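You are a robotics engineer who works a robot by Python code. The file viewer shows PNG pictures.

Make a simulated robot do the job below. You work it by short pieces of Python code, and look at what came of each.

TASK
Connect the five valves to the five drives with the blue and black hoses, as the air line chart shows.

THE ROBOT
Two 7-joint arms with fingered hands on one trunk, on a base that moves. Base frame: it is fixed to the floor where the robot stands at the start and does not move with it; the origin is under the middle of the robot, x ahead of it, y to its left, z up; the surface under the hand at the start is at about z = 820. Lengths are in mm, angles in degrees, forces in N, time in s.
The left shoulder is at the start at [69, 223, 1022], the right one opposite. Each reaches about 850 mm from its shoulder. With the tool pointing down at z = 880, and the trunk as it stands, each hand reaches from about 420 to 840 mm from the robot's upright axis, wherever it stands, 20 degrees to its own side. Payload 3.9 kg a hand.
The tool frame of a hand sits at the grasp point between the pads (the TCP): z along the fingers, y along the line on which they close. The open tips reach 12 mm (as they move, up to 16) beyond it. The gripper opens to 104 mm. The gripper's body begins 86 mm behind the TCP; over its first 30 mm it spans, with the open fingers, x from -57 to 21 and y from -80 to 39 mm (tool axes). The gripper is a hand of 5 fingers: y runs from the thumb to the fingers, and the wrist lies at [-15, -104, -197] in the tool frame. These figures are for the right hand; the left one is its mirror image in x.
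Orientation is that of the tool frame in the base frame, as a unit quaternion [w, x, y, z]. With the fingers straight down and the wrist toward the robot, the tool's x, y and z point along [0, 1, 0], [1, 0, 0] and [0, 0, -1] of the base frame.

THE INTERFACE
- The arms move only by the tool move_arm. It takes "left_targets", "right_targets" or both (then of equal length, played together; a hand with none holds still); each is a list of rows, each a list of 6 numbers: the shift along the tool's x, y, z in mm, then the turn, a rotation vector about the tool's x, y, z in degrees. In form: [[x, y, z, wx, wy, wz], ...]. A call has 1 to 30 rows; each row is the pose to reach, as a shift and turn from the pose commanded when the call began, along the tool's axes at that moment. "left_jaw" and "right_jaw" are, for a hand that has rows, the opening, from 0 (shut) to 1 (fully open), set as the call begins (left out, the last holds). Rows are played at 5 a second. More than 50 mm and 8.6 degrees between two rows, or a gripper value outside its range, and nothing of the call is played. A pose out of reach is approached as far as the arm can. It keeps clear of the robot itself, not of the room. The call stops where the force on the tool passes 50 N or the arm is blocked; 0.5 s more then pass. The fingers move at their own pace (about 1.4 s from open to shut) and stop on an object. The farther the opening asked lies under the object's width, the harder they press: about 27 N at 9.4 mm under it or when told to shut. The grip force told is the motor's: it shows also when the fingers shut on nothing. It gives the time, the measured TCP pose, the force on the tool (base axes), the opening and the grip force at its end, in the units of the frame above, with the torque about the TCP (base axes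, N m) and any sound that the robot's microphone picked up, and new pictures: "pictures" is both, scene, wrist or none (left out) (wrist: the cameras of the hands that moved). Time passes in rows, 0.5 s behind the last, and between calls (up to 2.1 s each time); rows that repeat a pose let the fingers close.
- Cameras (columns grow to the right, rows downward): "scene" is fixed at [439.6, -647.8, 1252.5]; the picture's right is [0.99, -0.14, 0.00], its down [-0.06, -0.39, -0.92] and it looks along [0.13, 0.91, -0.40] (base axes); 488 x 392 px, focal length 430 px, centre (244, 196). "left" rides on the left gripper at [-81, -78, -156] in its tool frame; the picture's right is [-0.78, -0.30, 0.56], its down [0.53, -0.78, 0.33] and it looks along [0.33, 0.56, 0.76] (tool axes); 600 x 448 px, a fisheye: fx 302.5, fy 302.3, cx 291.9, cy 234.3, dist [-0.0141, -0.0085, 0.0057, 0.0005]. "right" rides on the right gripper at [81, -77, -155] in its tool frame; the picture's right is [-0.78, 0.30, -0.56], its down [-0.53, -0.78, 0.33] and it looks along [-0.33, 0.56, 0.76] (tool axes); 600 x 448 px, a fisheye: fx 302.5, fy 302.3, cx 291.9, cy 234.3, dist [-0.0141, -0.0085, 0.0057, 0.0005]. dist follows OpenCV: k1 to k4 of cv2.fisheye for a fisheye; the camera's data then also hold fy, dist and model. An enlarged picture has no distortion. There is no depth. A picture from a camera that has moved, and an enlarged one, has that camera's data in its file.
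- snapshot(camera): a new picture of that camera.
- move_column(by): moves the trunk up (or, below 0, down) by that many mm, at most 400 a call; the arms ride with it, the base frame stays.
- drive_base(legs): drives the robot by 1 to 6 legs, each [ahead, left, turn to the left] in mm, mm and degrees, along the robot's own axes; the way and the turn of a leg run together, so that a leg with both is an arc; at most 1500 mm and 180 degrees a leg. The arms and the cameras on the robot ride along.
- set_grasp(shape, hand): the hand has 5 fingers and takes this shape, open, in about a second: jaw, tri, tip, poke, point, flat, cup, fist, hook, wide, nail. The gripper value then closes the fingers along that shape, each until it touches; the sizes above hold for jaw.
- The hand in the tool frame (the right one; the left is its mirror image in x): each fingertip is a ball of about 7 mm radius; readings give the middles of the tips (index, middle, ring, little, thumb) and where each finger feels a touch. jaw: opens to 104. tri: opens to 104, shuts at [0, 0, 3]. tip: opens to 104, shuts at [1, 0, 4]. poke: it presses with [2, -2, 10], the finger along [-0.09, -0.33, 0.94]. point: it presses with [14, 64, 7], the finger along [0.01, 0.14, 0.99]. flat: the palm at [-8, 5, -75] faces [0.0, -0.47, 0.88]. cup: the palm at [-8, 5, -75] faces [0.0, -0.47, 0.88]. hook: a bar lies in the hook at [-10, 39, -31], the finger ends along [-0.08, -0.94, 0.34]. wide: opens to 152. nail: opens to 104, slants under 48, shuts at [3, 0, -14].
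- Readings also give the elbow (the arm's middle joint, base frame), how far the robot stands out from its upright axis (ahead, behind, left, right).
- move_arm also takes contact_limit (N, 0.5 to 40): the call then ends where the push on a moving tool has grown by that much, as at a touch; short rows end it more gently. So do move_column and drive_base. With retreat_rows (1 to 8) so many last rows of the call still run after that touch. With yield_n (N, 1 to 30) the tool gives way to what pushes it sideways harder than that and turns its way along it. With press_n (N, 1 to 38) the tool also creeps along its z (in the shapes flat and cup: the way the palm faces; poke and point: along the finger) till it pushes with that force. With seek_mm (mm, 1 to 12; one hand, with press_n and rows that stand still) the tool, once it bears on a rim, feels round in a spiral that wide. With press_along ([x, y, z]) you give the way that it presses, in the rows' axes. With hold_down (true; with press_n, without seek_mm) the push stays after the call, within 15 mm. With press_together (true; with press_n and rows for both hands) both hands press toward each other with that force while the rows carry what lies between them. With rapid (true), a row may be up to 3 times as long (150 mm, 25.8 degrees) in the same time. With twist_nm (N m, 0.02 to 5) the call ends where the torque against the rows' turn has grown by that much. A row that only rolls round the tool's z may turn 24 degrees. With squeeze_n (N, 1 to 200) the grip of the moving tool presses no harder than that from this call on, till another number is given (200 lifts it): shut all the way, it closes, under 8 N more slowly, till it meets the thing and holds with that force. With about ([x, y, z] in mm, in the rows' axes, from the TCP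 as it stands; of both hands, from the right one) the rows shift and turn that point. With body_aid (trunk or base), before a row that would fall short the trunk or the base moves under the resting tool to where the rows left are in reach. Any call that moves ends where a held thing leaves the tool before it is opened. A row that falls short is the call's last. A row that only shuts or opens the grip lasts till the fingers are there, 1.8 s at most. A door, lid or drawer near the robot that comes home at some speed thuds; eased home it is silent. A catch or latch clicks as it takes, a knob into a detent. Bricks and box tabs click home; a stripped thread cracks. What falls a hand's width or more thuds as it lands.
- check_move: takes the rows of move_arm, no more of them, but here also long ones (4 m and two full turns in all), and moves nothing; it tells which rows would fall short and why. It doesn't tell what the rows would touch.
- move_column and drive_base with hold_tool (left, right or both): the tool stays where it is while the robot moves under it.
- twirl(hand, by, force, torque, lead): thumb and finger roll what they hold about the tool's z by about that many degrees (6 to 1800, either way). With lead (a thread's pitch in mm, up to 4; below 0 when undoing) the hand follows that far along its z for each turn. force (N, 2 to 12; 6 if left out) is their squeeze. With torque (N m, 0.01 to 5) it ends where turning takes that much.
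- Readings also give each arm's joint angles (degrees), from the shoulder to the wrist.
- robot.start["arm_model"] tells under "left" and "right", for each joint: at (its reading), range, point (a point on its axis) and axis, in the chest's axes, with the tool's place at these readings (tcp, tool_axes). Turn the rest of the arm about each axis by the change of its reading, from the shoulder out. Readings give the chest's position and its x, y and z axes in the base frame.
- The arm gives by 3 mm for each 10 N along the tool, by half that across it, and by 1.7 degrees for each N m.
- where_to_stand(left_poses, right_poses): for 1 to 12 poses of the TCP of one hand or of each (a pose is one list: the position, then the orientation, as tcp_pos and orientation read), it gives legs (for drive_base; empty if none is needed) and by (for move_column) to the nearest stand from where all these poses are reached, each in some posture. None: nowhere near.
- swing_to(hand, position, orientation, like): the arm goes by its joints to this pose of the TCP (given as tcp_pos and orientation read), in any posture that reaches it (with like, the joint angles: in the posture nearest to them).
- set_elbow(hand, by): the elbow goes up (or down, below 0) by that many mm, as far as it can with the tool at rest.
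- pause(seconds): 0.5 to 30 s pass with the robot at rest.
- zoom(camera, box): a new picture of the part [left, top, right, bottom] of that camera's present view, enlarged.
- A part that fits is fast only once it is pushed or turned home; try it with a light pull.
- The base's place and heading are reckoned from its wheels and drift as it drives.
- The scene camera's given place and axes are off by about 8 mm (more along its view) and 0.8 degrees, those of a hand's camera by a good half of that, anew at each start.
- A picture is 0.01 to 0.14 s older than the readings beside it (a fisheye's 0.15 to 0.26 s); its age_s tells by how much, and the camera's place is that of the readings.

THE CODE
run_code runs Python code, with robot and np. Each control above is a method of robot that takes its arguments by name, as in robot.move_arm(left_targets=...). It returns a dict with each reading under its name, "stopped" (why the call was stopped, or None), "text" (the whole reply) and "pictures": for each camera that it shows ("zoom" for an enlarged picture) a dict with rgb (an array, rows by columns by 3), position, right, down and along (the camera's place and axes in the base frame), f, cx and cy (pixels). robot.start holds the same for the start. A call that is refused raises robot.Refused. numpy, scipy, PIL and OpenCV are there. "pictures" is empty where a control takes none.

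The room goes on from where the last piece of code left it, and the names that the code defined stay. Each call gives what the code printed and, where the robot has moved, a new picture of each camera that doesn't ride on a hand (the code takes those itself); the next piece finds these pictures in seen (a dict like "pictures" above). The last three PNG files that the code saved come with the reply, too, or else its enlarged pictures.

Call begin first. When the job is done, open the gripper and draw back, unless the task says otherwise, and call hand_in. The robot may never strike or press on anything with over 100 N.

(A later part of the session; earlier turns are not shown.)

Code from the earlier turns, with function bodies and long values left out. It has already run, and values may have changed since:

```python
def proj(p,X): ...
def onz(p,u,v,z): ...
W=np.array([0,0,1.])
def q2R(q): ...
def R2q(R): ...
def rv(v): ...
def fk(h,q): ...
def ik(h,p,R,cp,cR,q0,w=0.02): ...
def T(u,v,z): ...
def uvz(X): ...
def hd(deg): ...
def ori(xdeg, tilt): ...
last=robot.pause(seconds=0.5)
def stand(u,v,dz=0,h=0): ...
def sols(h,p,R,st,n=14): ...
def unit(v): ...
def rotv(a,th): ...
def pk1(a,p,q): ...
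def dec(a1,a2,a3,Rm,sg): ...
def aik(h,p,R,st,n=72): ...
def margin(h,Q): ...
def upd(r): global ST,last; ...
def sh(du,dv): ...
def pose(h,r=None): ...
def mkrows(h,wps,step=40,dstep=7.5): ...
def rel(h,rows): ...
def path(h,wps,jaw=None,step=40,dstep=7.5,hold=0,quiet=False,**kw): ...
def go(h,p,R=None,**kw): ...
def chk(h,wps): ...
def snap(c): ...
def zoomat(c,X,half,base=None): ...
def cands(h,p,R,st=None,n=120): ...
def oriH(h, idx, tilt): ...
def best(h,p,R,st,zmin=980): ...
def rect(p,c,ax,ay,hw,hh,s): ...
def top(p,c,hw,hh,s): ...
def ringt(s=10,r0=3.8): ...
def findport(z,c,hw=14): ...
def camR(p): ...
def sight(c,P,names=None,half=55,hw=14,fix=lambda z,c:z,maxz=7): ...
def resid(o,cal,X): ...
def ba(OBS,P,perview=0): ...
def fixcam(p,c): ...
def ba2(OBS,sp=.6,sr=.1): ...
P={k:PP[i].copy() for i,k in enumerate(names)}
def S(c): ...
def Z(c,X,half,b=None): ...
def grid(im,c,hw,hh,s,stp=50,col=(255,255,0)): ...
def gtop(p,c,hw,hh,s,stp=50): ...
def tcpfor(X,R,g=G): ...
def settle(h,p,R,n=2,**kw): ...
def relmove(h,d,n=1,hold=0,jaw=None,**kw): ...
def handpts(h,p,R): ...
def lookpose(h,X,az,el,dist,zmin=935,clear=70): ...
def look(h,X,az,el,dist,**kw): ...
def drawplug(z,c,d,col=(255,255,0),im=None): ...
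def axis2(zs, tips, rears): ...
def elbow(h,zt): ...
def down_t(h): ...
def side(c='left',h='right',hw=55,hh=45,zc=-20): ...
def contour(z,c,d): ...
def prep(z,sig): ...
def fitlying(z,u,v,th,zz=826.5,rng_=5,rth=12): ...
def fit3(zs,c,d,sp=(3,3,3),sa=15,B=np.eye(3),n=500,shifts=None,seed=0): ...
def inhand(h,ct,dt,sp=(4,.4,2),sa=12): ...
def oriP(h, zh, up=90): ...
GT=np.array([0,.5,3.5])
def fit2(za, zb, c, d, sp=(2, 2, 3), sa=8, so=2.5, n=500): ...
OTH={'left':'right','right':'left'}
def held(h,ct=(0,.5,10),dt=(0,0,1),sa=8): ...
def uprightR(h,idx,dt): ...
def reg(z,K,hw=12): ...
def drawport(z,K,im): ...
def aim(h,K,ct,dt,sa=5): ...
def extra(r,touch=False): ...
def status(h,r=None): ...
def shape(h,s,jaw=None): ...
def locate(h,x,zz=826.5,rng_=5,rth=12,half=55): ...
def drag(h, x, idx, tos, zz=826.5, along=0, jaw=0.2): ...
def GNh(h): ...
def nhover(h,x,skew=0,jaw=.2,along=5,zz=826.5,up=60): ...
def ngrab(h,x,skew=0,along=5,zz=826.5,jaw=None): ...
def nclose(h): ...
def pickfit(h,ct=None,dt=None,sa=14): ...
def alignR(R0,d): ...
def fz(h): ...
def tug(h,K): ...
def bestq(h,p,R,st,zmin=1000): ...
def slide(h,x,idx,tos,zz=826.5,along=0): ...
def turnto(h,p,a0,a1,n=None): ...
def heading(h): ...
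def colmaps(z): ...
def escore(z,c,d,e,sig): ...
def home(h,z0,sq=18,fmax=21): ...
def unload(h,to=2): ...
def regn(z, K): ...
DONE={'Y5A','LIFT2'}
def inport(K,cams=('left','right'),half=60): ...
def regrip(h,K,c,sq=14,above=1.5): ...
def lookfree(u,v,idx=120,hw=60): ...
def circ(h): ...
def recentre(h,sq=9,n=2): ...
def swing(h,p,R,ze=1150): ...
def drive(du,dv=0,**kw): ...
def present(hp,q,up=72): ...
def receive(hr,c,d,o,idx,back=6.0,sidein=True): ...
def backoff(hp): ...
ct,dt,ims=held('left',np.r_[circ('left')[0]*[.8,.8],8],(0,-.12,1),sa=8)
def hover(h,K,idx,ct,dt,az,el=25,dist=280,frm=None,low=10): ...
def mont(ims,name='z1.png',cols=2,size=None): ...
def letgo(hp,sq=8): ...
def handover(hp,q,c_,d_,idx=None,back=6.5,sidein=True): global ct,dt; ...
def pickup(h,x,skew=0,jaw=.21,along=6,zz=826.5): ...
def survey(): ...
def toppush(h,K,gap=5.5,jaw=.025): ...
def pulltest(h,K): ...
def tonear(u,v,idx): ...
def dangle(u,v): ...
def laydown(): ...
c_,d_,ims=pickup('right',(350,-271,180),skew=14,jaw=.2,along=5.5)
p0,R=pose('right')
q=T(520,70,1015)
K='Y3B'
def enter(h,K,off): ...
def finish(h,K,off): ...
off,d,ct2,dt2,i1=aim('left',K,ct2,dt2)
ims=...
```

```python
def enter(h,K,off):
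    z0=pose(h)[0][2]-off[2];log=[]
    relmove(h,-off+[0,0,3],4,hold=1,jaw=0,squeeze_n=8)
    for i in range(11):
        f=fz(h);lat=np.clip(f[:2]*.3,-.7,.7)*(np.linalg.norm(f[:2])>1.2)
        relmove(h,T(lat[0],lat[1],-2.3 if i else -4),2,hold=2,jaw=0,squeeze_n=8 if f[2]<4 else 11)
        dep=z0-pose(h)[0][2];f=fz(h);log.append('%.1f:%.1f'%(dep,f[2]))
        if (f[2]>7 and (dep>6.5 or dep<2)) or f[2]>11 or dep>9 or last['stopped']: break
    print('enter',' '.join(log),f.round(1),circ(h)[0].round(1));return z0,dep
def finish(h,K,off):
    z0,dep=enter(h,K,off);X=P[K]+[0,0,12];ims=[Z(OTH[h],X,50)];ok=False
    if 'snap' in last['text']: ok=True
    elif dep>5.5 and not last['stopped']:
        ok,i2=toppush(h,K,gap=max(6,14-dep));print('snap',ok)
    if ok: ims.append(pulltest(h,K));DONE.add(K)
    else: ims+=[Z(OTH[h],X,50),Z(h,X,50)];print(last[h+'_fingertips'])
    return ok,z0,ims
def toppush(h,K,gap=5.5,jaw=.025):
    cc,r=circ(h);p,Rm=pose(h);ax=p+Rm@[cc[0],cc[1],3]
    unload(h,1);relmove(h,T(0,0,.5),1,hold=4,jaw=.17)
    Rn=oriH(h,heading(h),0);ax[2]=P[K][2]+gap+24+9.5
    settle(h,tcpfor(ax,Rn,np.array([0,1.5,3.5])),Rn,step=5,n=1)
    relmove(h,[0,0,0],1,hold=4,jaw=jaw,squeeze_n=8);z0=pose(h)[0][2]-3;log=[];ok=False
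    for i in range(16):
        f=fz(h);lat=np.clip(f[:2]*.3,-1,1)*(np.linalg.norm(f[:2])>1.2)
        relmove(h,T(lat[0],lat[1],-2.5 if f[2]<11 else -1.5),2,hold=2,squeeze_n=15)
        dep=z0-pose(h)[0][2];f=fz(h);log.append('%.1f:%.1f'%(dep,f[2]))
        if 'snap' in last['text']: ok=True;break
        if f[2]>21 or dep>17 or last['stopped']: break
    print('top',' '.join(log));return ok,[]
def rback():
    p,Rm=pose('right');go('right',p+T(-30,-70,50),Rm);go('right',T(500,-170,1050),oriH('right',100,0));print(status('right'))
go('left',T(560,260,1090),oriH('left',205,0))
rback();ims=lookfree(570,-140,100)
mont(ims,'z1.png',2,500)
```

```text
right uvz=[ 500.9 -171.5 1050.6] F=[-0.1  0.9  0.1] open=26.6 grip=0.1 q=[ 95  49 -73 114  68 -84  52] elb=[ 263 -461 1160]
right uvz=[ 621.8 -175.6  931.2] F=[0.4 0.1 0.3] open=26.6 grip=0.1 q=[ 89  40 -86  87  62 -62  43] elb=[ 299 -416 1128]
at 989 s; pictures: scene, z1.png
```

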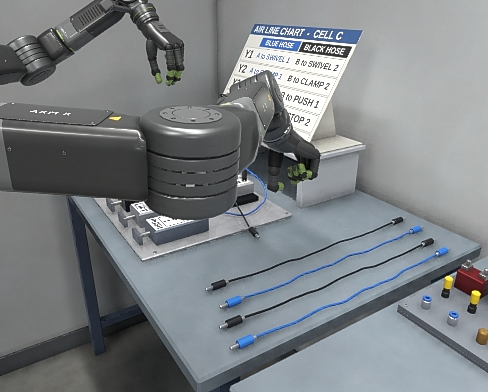

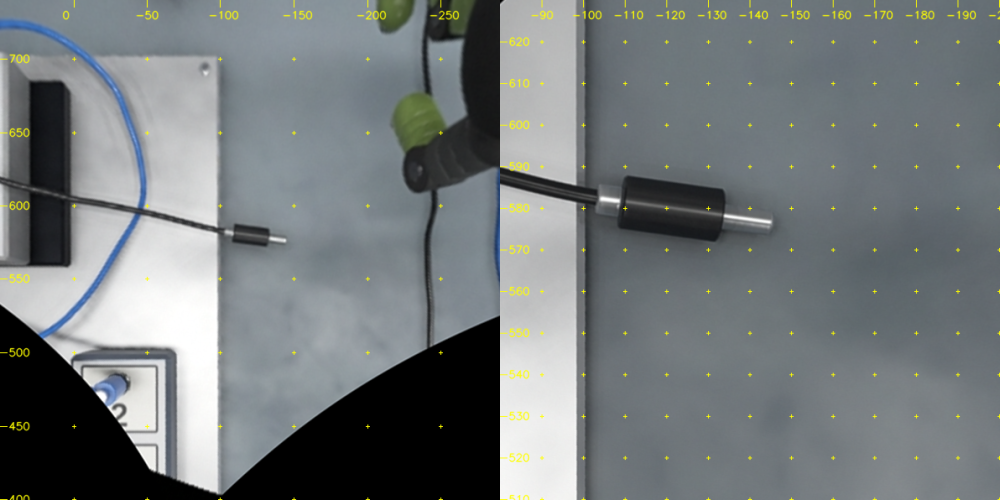

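```python
c_,d_,ims=pickup('right',(580,-121,262));
go('left',T(480,240,1090),oriH('left',200,0),jaw=.25)
if c_ is not None:
    path('right',[(T(580,-125,900),oriH('right',82,0)),(T(575,-120,1080),oriH('right',75,10)),(T(570,-135,1190),oriH('right',72,15))],step=8,contact_limit=4);print(status('right'))
    ims+=[Z('left',T(630,100,960),120),Z('scene',T(630,60,960),70)]
mont(ims,'z1.png',4,420)
```

```text
right uvz=[ 578.9 -129.7  833.8] F=[ 0.  -0.4  0.3] open=22.8 grip=0.0 q=[ 80  33 -91  94  41 -72  78] elb=[ 311 -385 1080]
plug [ 577.8 -121.2  263.2] score 0.43
plug [ 576.4 -120.5  263.4] score 0.50
   >> stopped in row 11 (right hand): contact
right uvz=[ 576.3 -129.4  813.5] F=[ 0.3 -0.1  1.9] open=22.5 grip=0.0 q=[ 77  33 -92  92  39 -69  78] elb=[ 308 -385 1068] STOP right_touch: [[5.9, 14.6, -7.0], -, -, -, -] | stopped in row 11 (right hand): contact
right uvz=[ 576.7 -129.2  813.7] F=[ 0.7 -0.3  3.1] open=8.6 grip=5.7 q=[ 77  33 -92  92  39 -69  78] elb=[ 311 -382 1066] right_touch: [[5.5, 7.7, -12.0], -, -, -, [2.9, -7.2, -16.0]]
right uvz=[ 576.1 -128.3  821. ] F=[-0.3  0.2  0.1] open=6.4 grip=13.2 q=[ 78  33 -91  93  40 -70  78] elb=[ 307 -383 1074] right_touch: [[4.3, 5.3, -13.4], -, -, -, [2.9, -6.8, -14.9]]
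inhand [  6.11  -1.41 -10.14] [-0.99  0.08  0.09] 0.49
right uvz=[ 572.  -135.  1191.5] F=[ 0.2  1.3 -1.2] open=6.6 grip=12.9 q=[ 122   18  -90   73   73 -105   60] elb=[ 313 -306 1300]
at 1019 s; pictures: scene, z1.png
```

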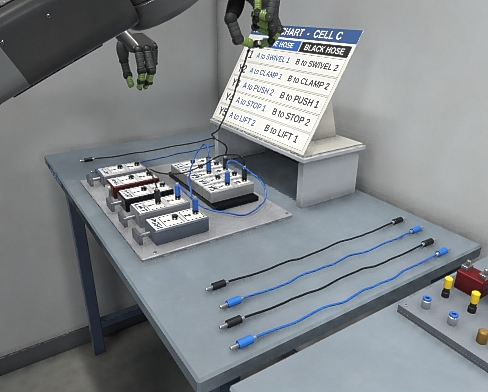

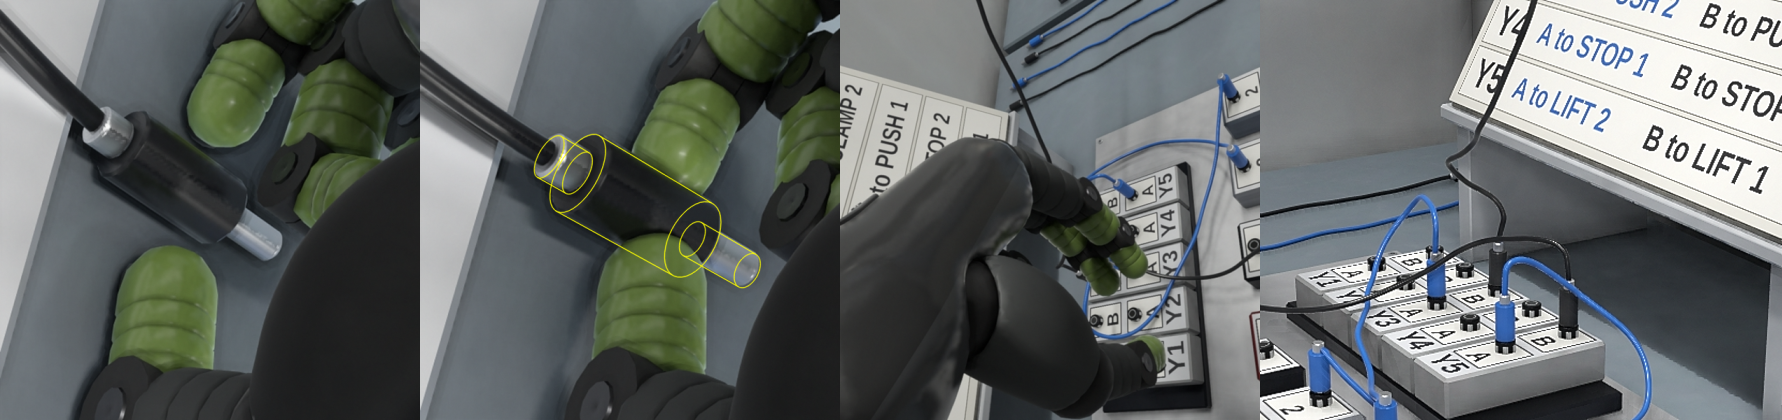

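```python
q=T(520,-40,1015);ims=[]
if present('right',q):
    ok,ims=handover('right',q,c_,d_,sidein=True);print(ok)
    if ok:
        backoff('right');K='PUSH1'
        off,d,ct2,dt2,i2=hover('left',K,180,ct,dt,245);ims=ims[-2:]+[S('left')]+i2
mont(ims,'z1.png',3,420)
```

```text
right uvz=[ 517.8  -38.3 1013.2] F=[ 0.2  0.6 -0.9] open=6.6 grip=13.5 q=[ 68  52 -73 108  86 -16  68] elb=[ 232 -467 1060]
pick c [  9.12  -0.73 -11.57] d [-0.99  0.04  0.1 ] world [ 517.62  -46.77 1025.71] [ 0.05 -0.21 -0.98] off [-0.37 -2.32  1.72] scores 0.52 0.41
left uvz=[ 515.4  -41.5 1057.1] F=[-0.5  0.  -0.6] open=25.1 grip=0.1 q=[ 81  19 -54  82  95 -75 -32] elb=[ 341  310 1088]
recv fit [ 2.77  0.64 -0.29] [ 0.12 -0.3  -0.95] 0.3 picker view [ 0.12 -0.2  -0.97] 0.29
  circ [-2.1  2.9] 12.4 5.5
  circ [-1.   3.4] 12.1 7.2
left uvz=[ 518.7  -45.6 1038.3] F=[-0.9 -0.7  0.2] open=7.2 grip=9.2 q=[ 78  18 -55  82  94 -73 -33] elb=[ 340  309 1080] left_touch: [[-7.2, 9.3, 3.0], [10.0, 6.2, 5.9], -, -, [-0.5, -4.1, 4.8]] | right_touch: [[12.1, 4.2, -15.2], -, -, -, [5.4, -8.2, -15.0]]
left uvz=[ 518.9  -45.6 1038.1] F=[-0.3 -0.1  0.1] open=6.6 grip=3.6 q=[ 78  18 -55  82  94 -73 -33] elb=[ 340  309 1080] left_touch: [[-6.1, 10.8, 2.9], -, -, -, [-2.0, -2.9, 3.5]] circ [-2.6  3.3] 12.1
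held c [-3.1   2.66 10.28] d [ 0.2  -0.02  0.98] tip [ 1.74  2.06 34.29] off [-2.58  1.84  1.02] scores 0.48 0.42
True
right uvz=[ 470.7 -227.1 1039.5] F=[ 0.7 -0.3 -0.3] open=27.1 grip=0.0 q=[ 91  68 -72 115  86 -66  39] elb=[ 177 -519 1145]
left uvz=[442.1 -39.  923.4] F=[-0.7 -0.1 -0.7] open=6.5 grip=4.2 q=[ 71  19 -64  87  95 -77 -26] elb=[ 326  315 1035] (array([-3.03,  2.65]), np.float64(12.838152046874626))
right uvz=[ 500.2 -187.6  968.8] F=[-0.  -0.3  0.2] open=27.1 grip=0.1 q=[ 63  73 -70 116 117 -16 -74] elb=[ 139 -531 1097]
aim tip off [-0.42  2.27 20.7 ] own [-0.75  2.91 20.7 ] tilt [-3.23  5.33] port [0.2  0.03] [1.81 1.8 ] sc 0.76 0.94 0.49 0.39
at 1058 s; pictures: scene, z1.png
```

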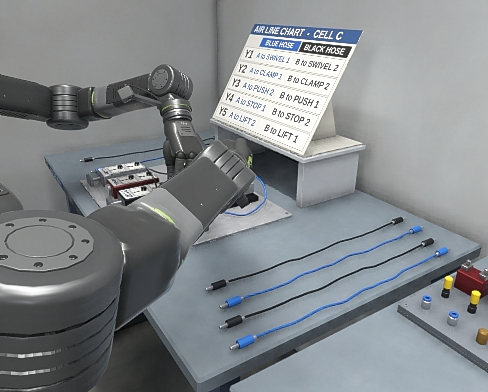

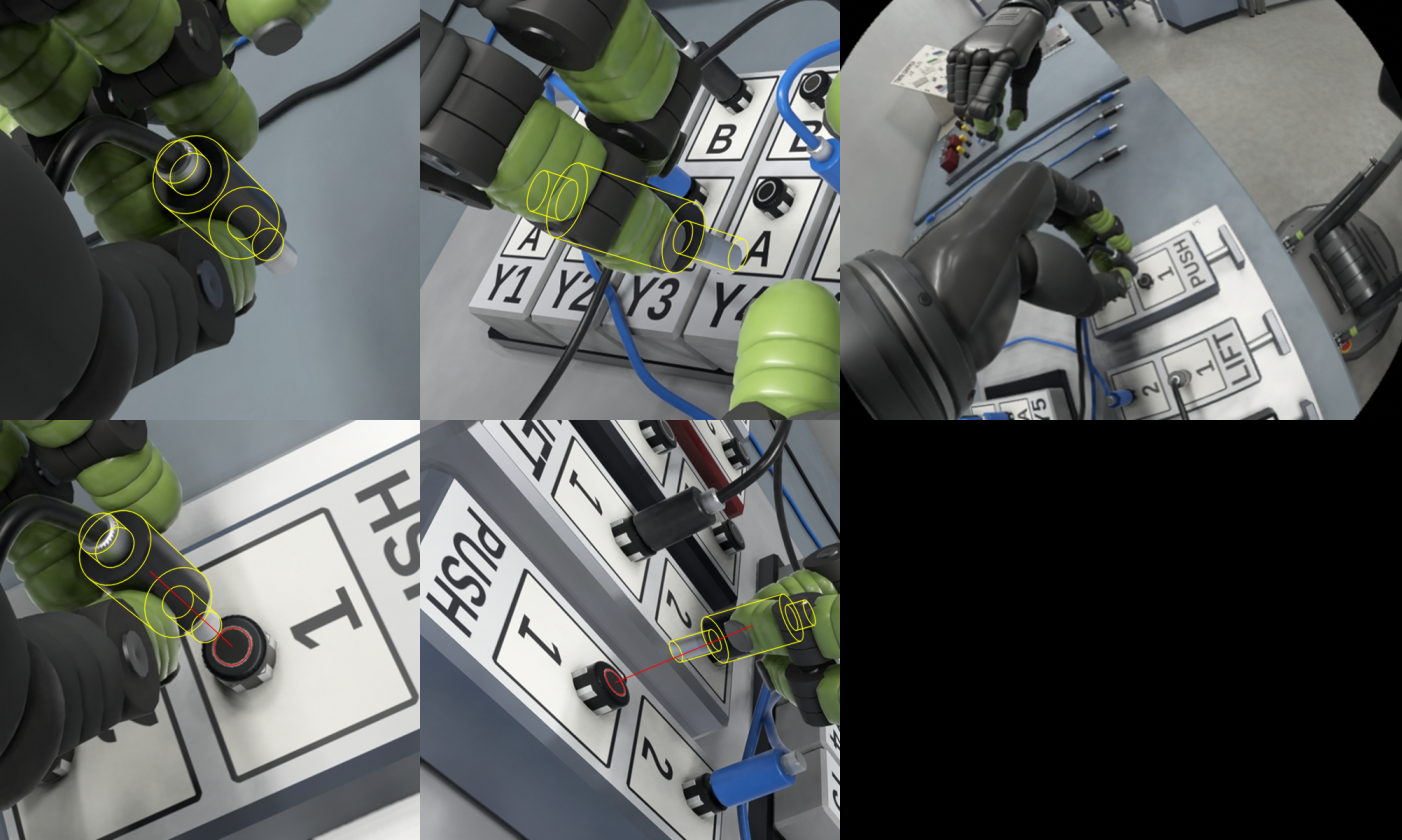

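```python
def correct(h,K,off,d,ct,dt,hgt=14,gain=.85):
    p,Rm=pose(h);tipw=p+Rm@(ct+24.5*dt);a=np.cross(d,-W);s=np.linalg.norm(a)
    Rd=rotv(a/s,np.arcsin(s)*gain) if s>np.radians(2) else np.eye(3)
    Rn=Rd@Rm;go(h,tipw-off+[0,0,hgt]-Rn@(ct+24.5*dt),Rn,step=3,dstep=3,hold=1)
    return aim(h,K,ct,dt,sa=4)
off,d,ct2,dt2,i1=correct('left',K,off,d,ct2,dt2);ims=i1
if np.linalg.norm(off[:2])<2 and d[2]<-.996:
    ok,z0,i2=finish('left',K,off);ims+=i2
mont(ims,'z1.png',5,400)
```

```text
aim tip off [-0.74  1.45 14.76] own [-1.2   2.3  14.76] tilt [-0.52  1.77] port [ 0.81 -0.86] [1.13 3.71] sc 0.66 0.91 0.52 0.43
enter 1.0:0.7 2.2:2.3 4.1:2.8 6.8:3.0 8.2:4.5 9.0:5.5 [0.4 0.8 5.5] [-2.8  4.5]
unloaded [ 0.41 -0.24  1.82] 0.1
top 0.5:0.6 2.0:2.7 2.7:3.6 4.1:6.5 8.3:3.7 9.0:5.4 11.2:7.3 13.9:7.6 15.2:8.1 16.7:8.4 20.8:9.5
snap False
[[-9.1, 9.1, 4.3], [8.9, 8.6, 3.3], [25.9, -6.7, -54.8], [35.4, -9.3, -61.5], [0.3, -9.4, 3.2]]
at 1086 s; pictures: scene, z1.png
```

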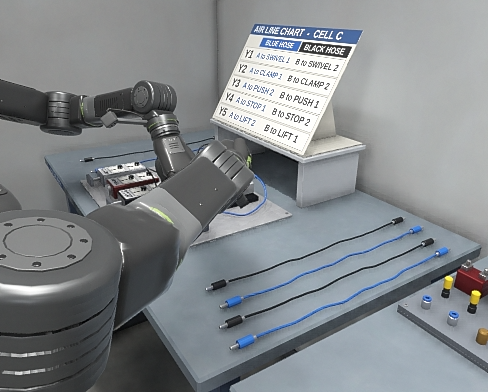

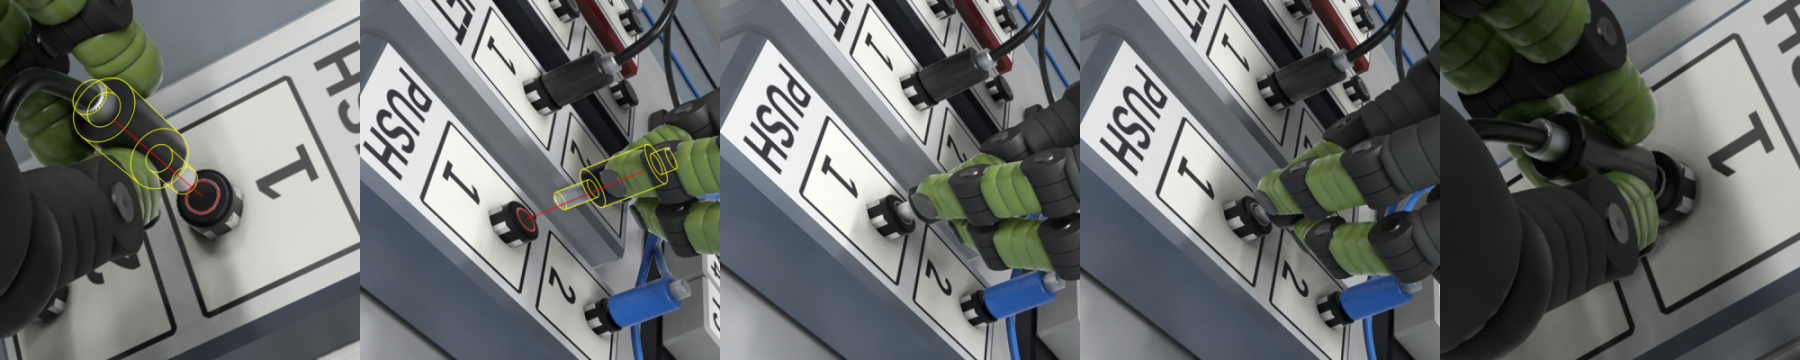

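```python
def toppush(h,K,gap=5.5,sq=10):
    cc,r=circ(h);p,Rm=pose(h);ax=p+Rm@[cc[0],cc[1],3]
    unload(h,1);relmove(h,T(0,0,.5),1,hold=4,jaw=.17)
    Rn=oriH(h,heading(h),0);ax[2]=P[K][2]+gap+24+8.5
    settle(h,tcpfor(ax,Rn,np.array([0,1.5,3.5])),Rn,step=5,n=1)
    relmove(h,[0,0,0],1,hold=5,jaw=0,squeeze_n=4);z0=pose(h)[0][2]-2;log=[];ok=False
    print('  closed',last[h+'_fingertips'][:2],last[h+'_fingertips'][4],fz(h).round(1))
    for i in range(16):
        f=fz(h);lat=np.clip(f[:2]*.3,-1,1)*(np.linalg.norm(f[:2])>1.2)
        relmove(h,T(lat[0],lat[1],-2.5 if f[2]<11 else -1.5),2,hold=2,jaw=0,squeeze_n=float(np.clip(f[2]+2,4,sq)))
        dep=z0-pose(h)[0][2];f=fz(h);log.append('%.1f:%.1f'%(dep,f[2]))
        if 'snap' in last['text']: ok=True;break
        if f[2]>21 or dep>17 or (last['stopped'] and 'left the tool' not in last['stopped']): break
    print('top',' '.join(log));return ok,[]
ok,_=toppush('left',K,6);print(ok)
X=P[K]+[0,0,15];ims=[Z('right',X,50),Z('left',X,50)]
if ok: ims.append(pulltest('left',K));DONE.add(K);ims.append(survey())
mont(ims,'z1.png',4,420)
```

```text
unloaded [-0.28 -0.11 -0.12] 4.2
  closed [[-9.1, 3.3, 3.9], [8.4, 6.0, 4.3]] [0.6, -6.7, 2.3] [0.1 0.4 0.6]
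top -1.0:5.3 -0.9:7.1 -0.4:10.6 0.3:14.2 0.4:16.5 2.9:18.1 4.5:15.9 4.6:17.3 4.0:18.7 4.6:22.6
False
at 1105 s; pictures: scene, z1.png
```

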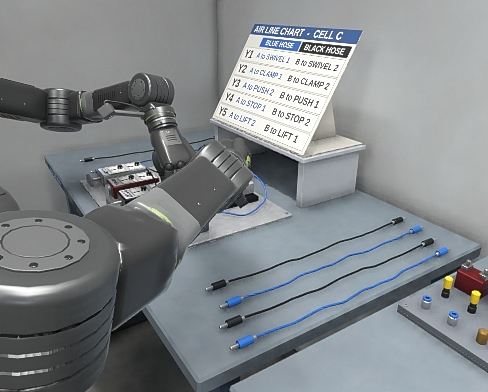

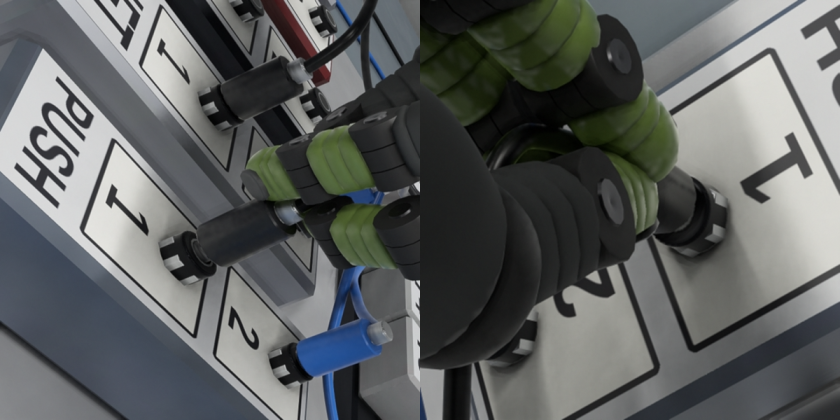

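```python
print(last['left_fingertips'],extra(last,True),fz('left'))
unload('left',1);relmove('left',T(0,0,1),1,hold=4,jaw=.22)
X=P[K]+[0,0,15]
zl=Z('left',X,40);zr=Z('right',X,40)
zr_,o1,s1=reg(zr,K);print(o1,s1)
mont([drawport(zl,K,zl['rgb'].copy()),drawport(zr,K,zr['rgb'].copy())],'z1.png',2,600)
```

```text
[[-7.9, 2.2, 2.7], [8.9, -1.7, -0.5], [24.7, -6.8, -60.8], [35.7, -6.7, -66.7], [-1.3, -2.9, 2.5]] left_touch: [[-4.5, 2.7, 6.3], [3.7, 4.1, 1.0], -, -, [0.0, 0.7, 3.6]] [-1.43  2.65 22.56]
unloaded [0.28 1.18 0.96] 0.0
None 0.4070136845111847
at 1110 s; pictures: scene, z1.png
```

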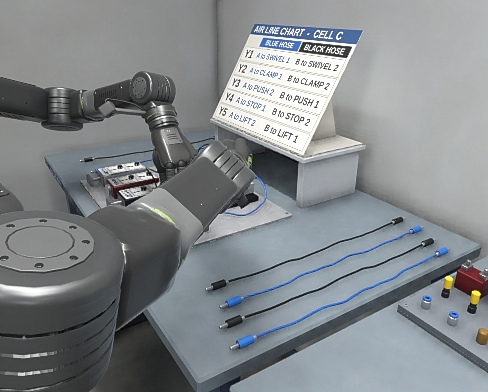

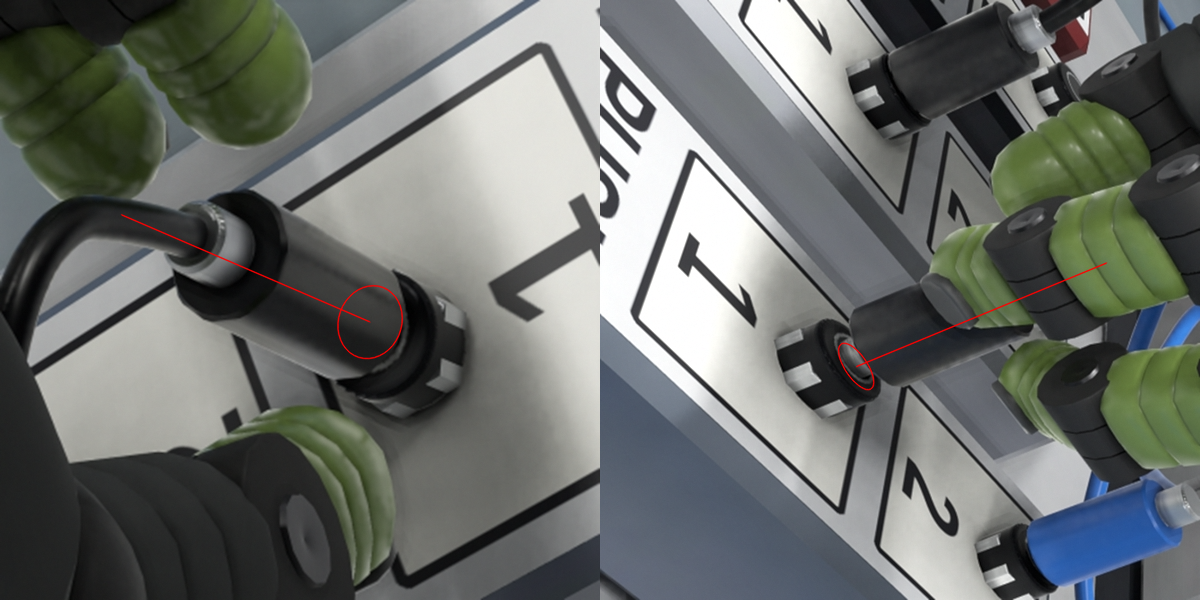

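```python
def gripush(h,K,Xc,gap,sq=17):
    Rn=oriH(h,heading(h),0);cu=np.r_[Xc[:2],P[K][2]+gap+15]
    settle(h,tcpfor(cu,Rn,GT),Rn,step=3,n=1)
    relmove(h,[0,0,0],1,hold=5,jaw=0,squeeze_n=7);recentre(h,7);print(status(h),extra(last,True))
    return home(h,pose(h)[0][2]+12.5-gap,sq=sq,fmax=21)
Xc=onz(zl,203,232,903);print(uvz(Xc))
ok=gripush('left',K,Xc,3.5);print(ok)
ims=[Z('right',X,50),Z('left',X,50)]
if ok: ims.append(tug('left',K));DONE.add(K);ims.append(survey())
mont(ims,'z1.png',4,420)
```

```text
[435.77 -41.45 903.  ]
  circ [1.6 1.2] 11.9 2.8
  circ [-0.   0.5] 11.5 2.0
left uvz=[436.1 -41.7 891.6] F=[0.4 0.1 0.2] open=2.0 grip=4.6 q=[ 68  22 -67  96  83 -70 -25] elb=[ 319  329 1022] left_touch: [[-5.9, 3.9, 3.5], [4.5, 4.4, 5.0], -, -, [0.5, -4.8, 2.6]]
  dep 10.5 [0.2 2.1 3.6] 1.5 17.3
  dep 9.5 [0.9 5.4 6. ] 0.2 16.7
  dep 9.9 [ 0.9  5.7 11.4] 0.3 16.9
  dep 9.6 [ 0.6  4.1 12.5] 0.2 17.3
  dep 9.9 [ 0.2  3.3 13.9] 0.2 16.8
  dep 10.9 [ 0.3  3.  13.8] 0.2 16.9
  dep 12.3 [-0.1  2.4 16.6] 0.3 17.1
  dep 12.4 [-1.1  3.4 18.4] 0.3 17.2
  dep 13.6 [-0.3  2.9 18. ] 0.3 16.4
  dep 13.9 [ 0.2  2.3 19.3] 0.3 17.3
   >> heard: snap
  dep 18.9 [-0.9  1.9 18.3] 0.3 17.7
True
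tug [-0.4  0.7 -4.4] rise 3.7 0.1
left uvz=[436.1 -32.9 988.4] F=[-0.1  0.4  0. ] open=21.2 grip=0.0 q=[ 78  22 -62  97  90 -78 -20] elb=[ 334  327 1071]
at 1146 s; pictures: scene, z1.png
```

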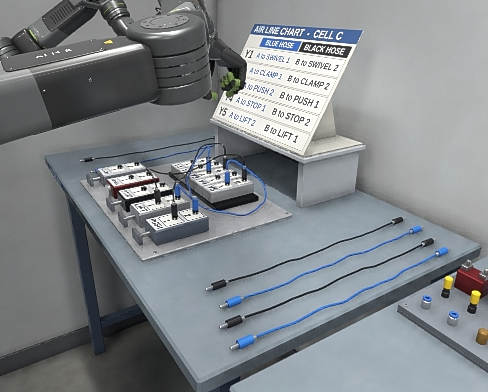

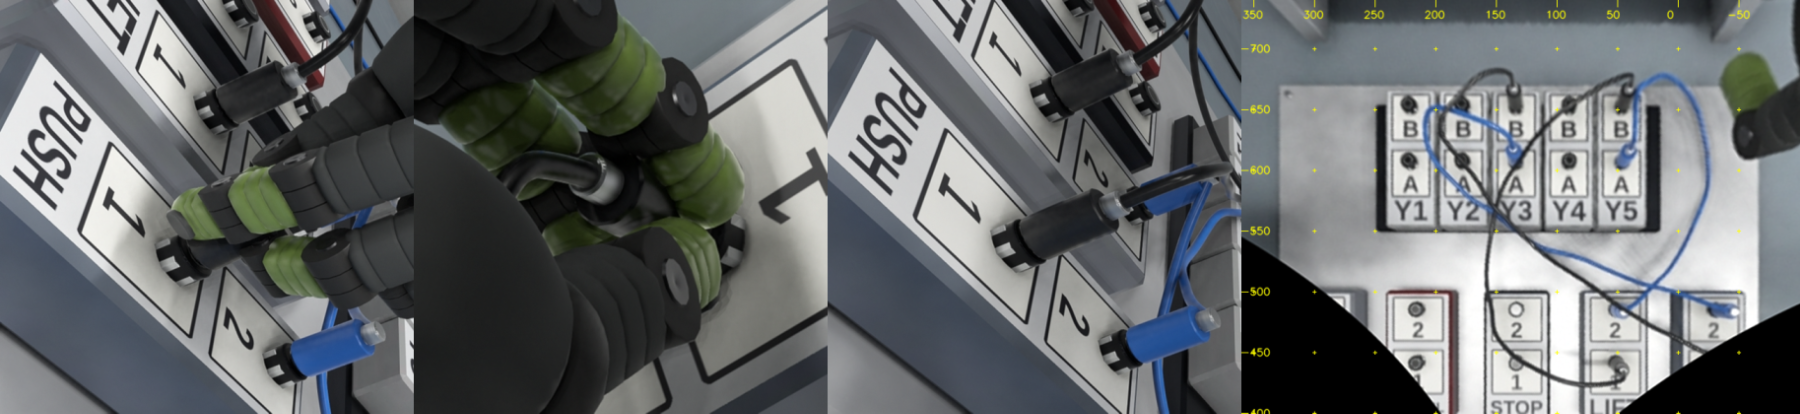

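```python
print(DONE)
tonear(421,-243,14)
c_,d_,ims=pickup('right',(426,-243,180),skew=12,jaw=.19,along=6)
if c_ is not None:
    dangle(421,-243);upd(robot.pause(seconds=3));ims+=[snap('scene')]
mont(ims,'z1.png',3,420)
```

```text
{'Y5B', 'Y5A', 'Y3A', 'Y3B', 'LIFT2', 'LIFT1', 'PUSH2', 'PUSH1'}
right uvz=[ 424.6 -240.9  925.8] F=[-0.1  0.   0. ] open=27.4 grip=0.1 q=[ 108   40 -113  118   76 -106  152] elb=[ 289 -420 1211]
right uvz=[ 417.3 -244.4  835.9] F=[-0.5 -0.3 -0.3] open=19.3 grip=0.1 q=[  97   38 -118  115   67 -100  158] elb=[ 303 -410 1159]
plug [ 423.9 -243.3  179.8] score 0.44
plug [ 424.6 -242.4  180.2] score 0.56
   >> stopped in row 10 (right hand): contact
right uvz=[ 418.3 -243.4  813.1] F=[-0.2 -0.   2.2] open=19.8 grip=0.0 q=[  94   37 -119  112   65  -98  158] elb=[ 306 -407 1148] STOP right_touch: [[6.8, 12.9, -7.1], -, -, -, -] | stopped in row 10 (right hand): contact
right uvz=[ 416.1 -243.6  812.6] F=[-0.2 -1.   3.7] open=7.9 grip=4.9 q=[  94   37 -119  113   65  -98  158] elb=[ 306 -408 1146] right_touch: [[4.7, 7.2, -11.9], -, -, -, [2.3, -7.1, -13.9]]
right uvz=[ 418.4 -245.4  823.1] F=[ 0.  -0.2 -0.1] open=6.4 grip=12.4 q=[  95   37 -118  113   66  -99  158] elb=[ 303 -409 1152] right_touch: [[5.5, 4.3, -13.9], -, -, -, [3.0, -7.6, -14.4]]
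inhand [  5.08  -1.31 -11.03] [-1.   -0.02 -0.08] 0.4
right uvz=[ 587.5 -275.3 1290.2] F=[ 0.2 -0.   0.1] open=6.2 grip=12.7 q=[133  35 -96  61  91 -89  30] elb=[ 250 -397 1327]
at 1178 s; pictures: scene, z1.png
```

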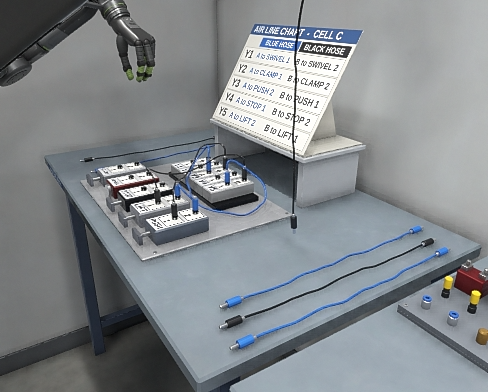

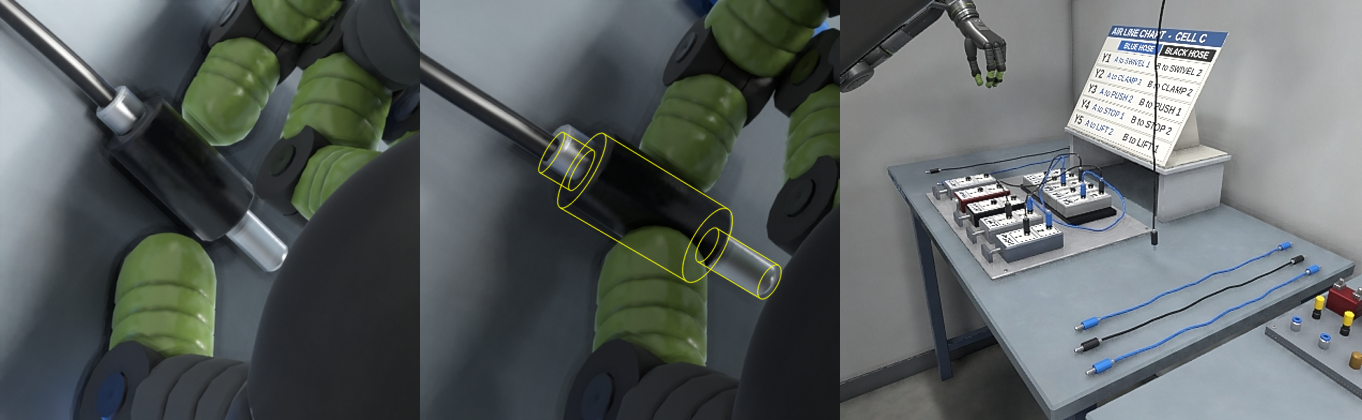

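```python
p0,R=pose('right');go('right',p0+T(-30,-5,0),R,step=4,hold=4)
laydown();q=T(520,70,1020);go('left',T(500,240,1090),oriH('left',200,0),jaw=.25)
ims=[]
if present('right',q):
    ok,ims=handover('right',q,c_,d_,sidein=True);print(ok)
mont(ims,'z1.png',5,360)
```

```text
right uvz=[ 517.3   69.7 1022. ] F=[-0.2 -0.1  0.2] open=6.2 grip=13.5 q=[ 73  36 -80 105  44 -19 111] elb=[ 295 -406 1065]
pick c [  7.37  -0.63 -11.11] d [-0.99 -0.04 -0.09] world [ 517.29   61.24 1032.41] [-0.01 -0.39 -0.92] off [-0.68 -0.64  0.19] scores 0.60 0.50
left uvz=[ 516.6   74.3 1063.4] F=[ 0.8  1.  -0.5] open=24.4 grip=0.0 q=[ 72  33 -44  83 110 -78 -44] elb=[ 300  387 1067]
recv fit [ 0.54 -0.69  0.04] [-0.   -0.4  -0.92] 0.49 picker view [-0.   -0.39 -0.92] 0.58
  circ [2.1 0.1] 10.6 0.7
  circ [-0.2  0.5] 11.5 1.2
left uvz=[ 516.7   64.7 1042.8] F=[ 0.1 -0.4  1.2] open=1.2 grip=9.0 q=[ 70  33 -46  84 110 -75 -45] elb=[ 300  388 1053] left_touch: [[-7.7, 3.7, 6.1], [7.5, 4.8, 8.6], -, -, [0.1, -5.2, 2.6]] | right_touch: [[5.5, 5.6, -15.3], -, -, -, [3.0, -7.5, -14.9]]
left uvz=[ 516.5   64.7 1041.9] F=[0.  0.1 0.1] open=1.1 grip=7.9 q=[ 70  33 -46  84 110 -75 -45] elb=[ 299  388 1053] left_touch: [[-5.6, 2.7, 4.1], [4.6, 3.1, 4.1], -, -, [0.5, -4.6, 2.5]] circ [-0.2  0.3] 11.6
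held c [ 0.45 -1.04 10.22] d [0.01 0.02 1.  ] tip [ 0.67 -0.68 34.72] off [-0.36 -0.27 -0.54] scores 0.41 0.45
True
at 1217 s; pictures: scene, z1.png
```

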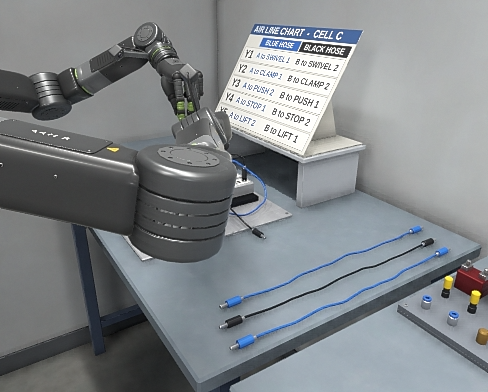

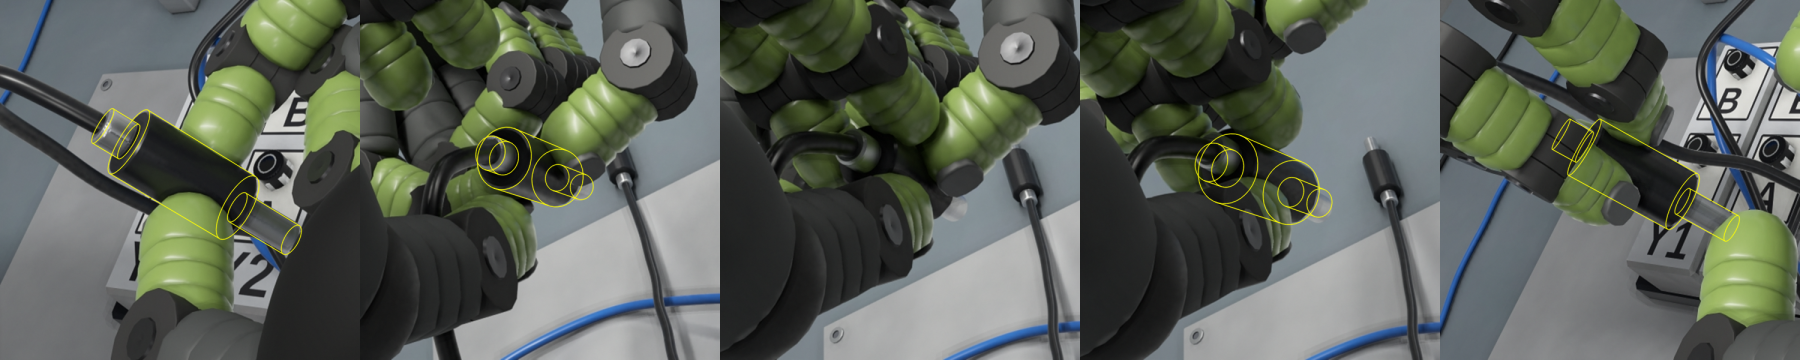

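```python
def hover(h,K,idx,ct,dt,az,el=25,dist=290,frm=None,low=10):
    RL=uprightR(h,idx,dt);tip=ct+24.5*dt;p,R0=pose(h)
    q=P[K]-RL@tip;f=np.zeros(3) if frm is None else frm;m=q+f+[0,0,100];m[2]=max(m[2],min(p[2],1020))
    path(h,[(m,RL),(q+f+[0,0,70],RL)],step=14)
    if frm is None: go(h,q+[0,0,17],RL,step=6,contact_limit=4,hold=1)
    else: path(h,[(q+f+[0,0,low],RL),(q+[0,0,low+2],RL),(q+[0,0,15],RL)],step=6,contact_limit=4,hold=1)
    print(status(h),circ(h)[0].round(1))
    look(OTH[h],P[K]+[0,0,10],az,el,dist,clear=105,zmin=965)
    return aim(h,K,ct,dt,sa=6)
backoff('right');K='Y2B'
off,d,ct2,dt2,ims=hover('left',K,212,ct,dt,238,el=32,frm=T(18,30,0),low=10);print(ct2,dt2)
mont([S('left'),S('right')]+ims,'z1.png',2,450)
```

```text
right uvz=[ 470.9 -117.2 1041.2] F=[-0.6 -0.5  0.1] open=26.9 grip=0.1 q=[ 84  50 -64 117  73 -76  56] elb=[ 257 -464 1129]
left uvz=[661.1 179.9 929. ] F=[-0.1 -0.1 -0.4] open=1.1 grip=8.4 q=[ 79  25 -58  48  88 -72 -43] elb=[ 327  348 1084] [-0.2  0.4]
no look pose
aim tip off [-1.12  1.01 16.89] own [-1.9   1.23 16.89] tilt [-6.37  3.54] port [0. 0.] None sc 0.35 0.23 0.39 0.34
[ 0.33 -0.97  9.77] [-0.05 -0.1   0.99]
at 1230 s; pictures: scene, z1.png
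```

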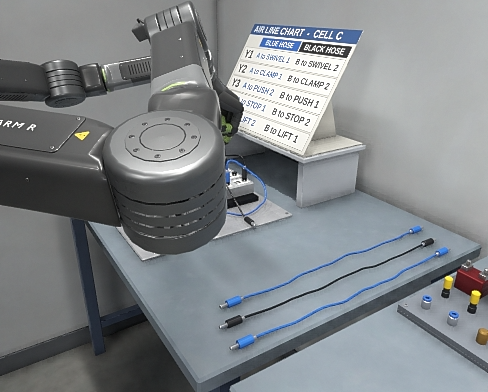

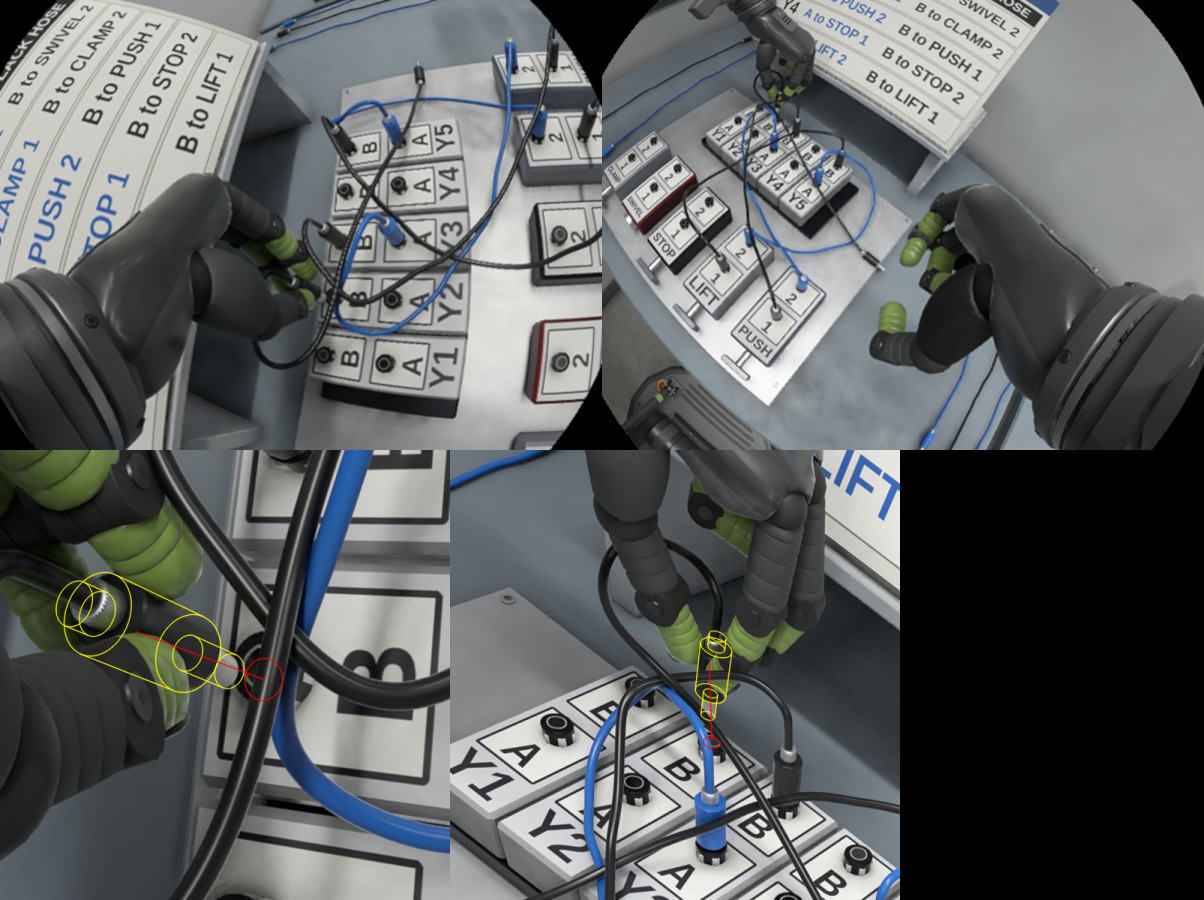

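```python
def regall(c,K):
    b=S(c);z=Z(c,P[K]+[0,0,18],50,b);z1,o,s=reg(z,K)
    if o is not None and s>.75: return z1,o,s
    zw=Z(c,P[K]+T(-20,0,0),90,b);os_=[]
    for k in P:
        if k in DONE or np.linalg.norm(P[k]-P[K])>110: continue
        u,v=proj(zw,P[k])
        if 40<u<560 and 40<v<560:
            X,s2=findport(zw,P[k],11)
            if X is not None and s2>.72: os_.append(X-P[k])
    if not os_: return z1,o,s
    o=np.median(os_,0);z=dict(z);z['position']=z['position']-o;return z,o,-len(os_)
def aim(h,K,ct,dt,sa=5):
    p,Rm=pose(h);c=p+Rm@ct
    za,oa,s1=regall(h,K);zb,ob,s2=regall(OTH[h],K);o0=np.zeros(3) if oa is None else oa
    c,d,o,e1,e2=fit2(za,zb,c-o0,Rm@dt,(1,1,1.5),sa,so=1.5)
    A=[];b=[]
    for z,cc in((za,c),(zb,c+o)):
        n=unit(np.cross(W,P[K]-z['position']));A.append(n[:2]);b.append((cc+24.5*d-P[K])@n)
    A=np.array(A);t0=(c+24.5*d-P[K])
    off=t0[:2]+np.linalg.lstsq(np.vstack([A,.25*np.eye(2)]),np.r_[np.array(b)-A@t0[:2],0,0],rcond=None)[0]
    off=np.r_[off,t0[2]]
    print('aim tip off',uvz(off),'own',uvz(t0),'tilt',np.degrees(uvz(d)[:2]),'port',None if oa is None else uvz(oa)[:2],None if ob is None else uvz(ob)[:2],'sc %.2f %.2f %.2f %.2f'%(s1,s2,e1,e2))
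    return off,d,Rm.T@(c+o0-p),Rm.T@d,[drawport(za,K,drawplug(za,c,d)),drawport(zb,K,drawplug(zb,c+o,d))]
for az,el,ds in[(265,30,340),(255,30,340),(245,30,330),(270,35,380)]:
    b=lookpose('right',P[K]+[0,0,10],az,el,ds,zmin=965,clear=100)
    if b is not None: print(az,el,ds,b[0],uvz(b[1]),b[3].round());break
look('right',P[K]+[0,0,10],az,el,ds,zmin=965,clear=100)
off,d,ct2,dt2,ims=aim('left',K,ct2,dt2)
mont(ims,'z1.png',2,600)
```

```text
265 30 340 18.36584813030502 [ 532.24   45.03 1020.1 ] [ 73.  27. -65.  76. 121. -68. 131.]
right uvz=[ 531.3   45.8 1021.6] F=[ 0.1  0.9 -0.1] open=26.9 grip=0.1 q=[ 70  25 -59  77 116 -71 134] elb=[ 316 -348 1038]
aim tip off [ 0.23  2.63 16.67] own [-1.36  3.03 16.67] tilt [-3.7   2.13] port [ 0.12 -0.56] [-1.22  0.01] sc -3.00 -3.00 0.39 0.42
at 1234 s; pictures: scene, z1.png
```

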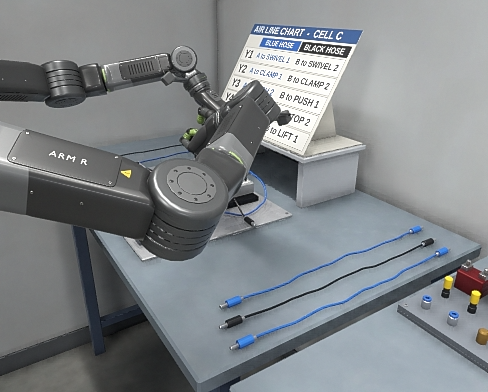

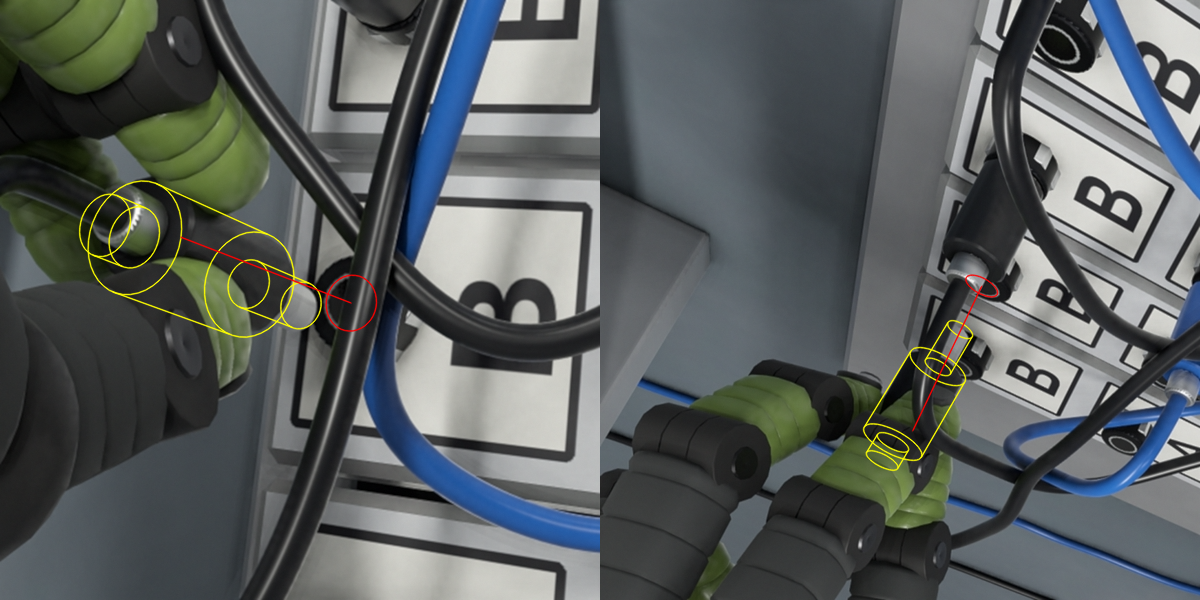

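```python
def finish(h,K,off,sq=17):
    z0,dep=enter(h,K,off);X=P[K]+[0,0,12];ims=[Z(OTH[h],X,50)];ok='snap' in last['text']
    if not ok and dep>5.5 and not last['stopped']:
        cc,r=circ(h);p,Rm=pose(h);ax=p+Rm@[cc[0],cc[1],3]
        unload(h,1);relmove(h,T(0,0,.5),1,hold=4,jaw=.17)
        ok=gripush(h,K,ax,6.,sq);print('snap',ok)
    if ok: ims.append(tug(h,K));DONE.add(K)
    else: ims+=[Z(OTH[h],X,50),Z(h,X,50)];print(last[h+'_fingertips'])
    return ok,z0,ims
def home(h,z0,sq=17,fmax=22):
    log=[];ok=False
    for i in range(18):
        f=fz(h);lat=np.clip(f[:2]*.35,-1.2,1.2)*(np.linalg.norm(f[:2])>1.2)
        relmove(h,T(lat[0],lat[1],-2.5 if f[2]<11 else -1.5),2,hold=2,jaw=0,squeeze_n=float(np.clip(f[2]+6,9,sq)))
        dep=z0-pose(h)[0][2];f=fz(h);log.append('%.1f:%.1f(%.0f)'%(dep,f[2],np.linalg.norm(f[:2])))
        if 'snap' in last['text']: ok=True;break
        if f[2]>fmax or dep>19 or last['stopped']: break
    print('home',' '.join(log));return ok
off,d,ct2,dt2,ims=correct('left',K,off,d,ct2,dt2,hgt=13,gain=.6)
if np.linalg.norm(off[:2])<2 and d[2]<-.995:
    ok,z0,i2=finish('left',K,off);ims+=i2
mont(ims,'z1.png',5,400)
```

```text
aim tip off [-1.47  0.07 12.  ] own [-2.82  0.41 12.  ] tilt [-2.31  0.  ] port [0.47 0.18] [-0.94  0.39] sc -3.00 -3.00 0.41 0.39
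enter 0.8:2.5 1.7:4.2 4.0:6.7 4.1:6.6 4.6:9.6 5.2:11.0 [-0.9  0.3 11. ] [ 0.  -0.2]
[[-8.4, 6.1, 4.5], [8.6, 5.9, 3.7], [25.2, -3.3, -65.2], [36.9, -5.2, -71.1], [1.6, -10.6, 1.6]]
at 1242 s; pictures: scene, z1.png
```

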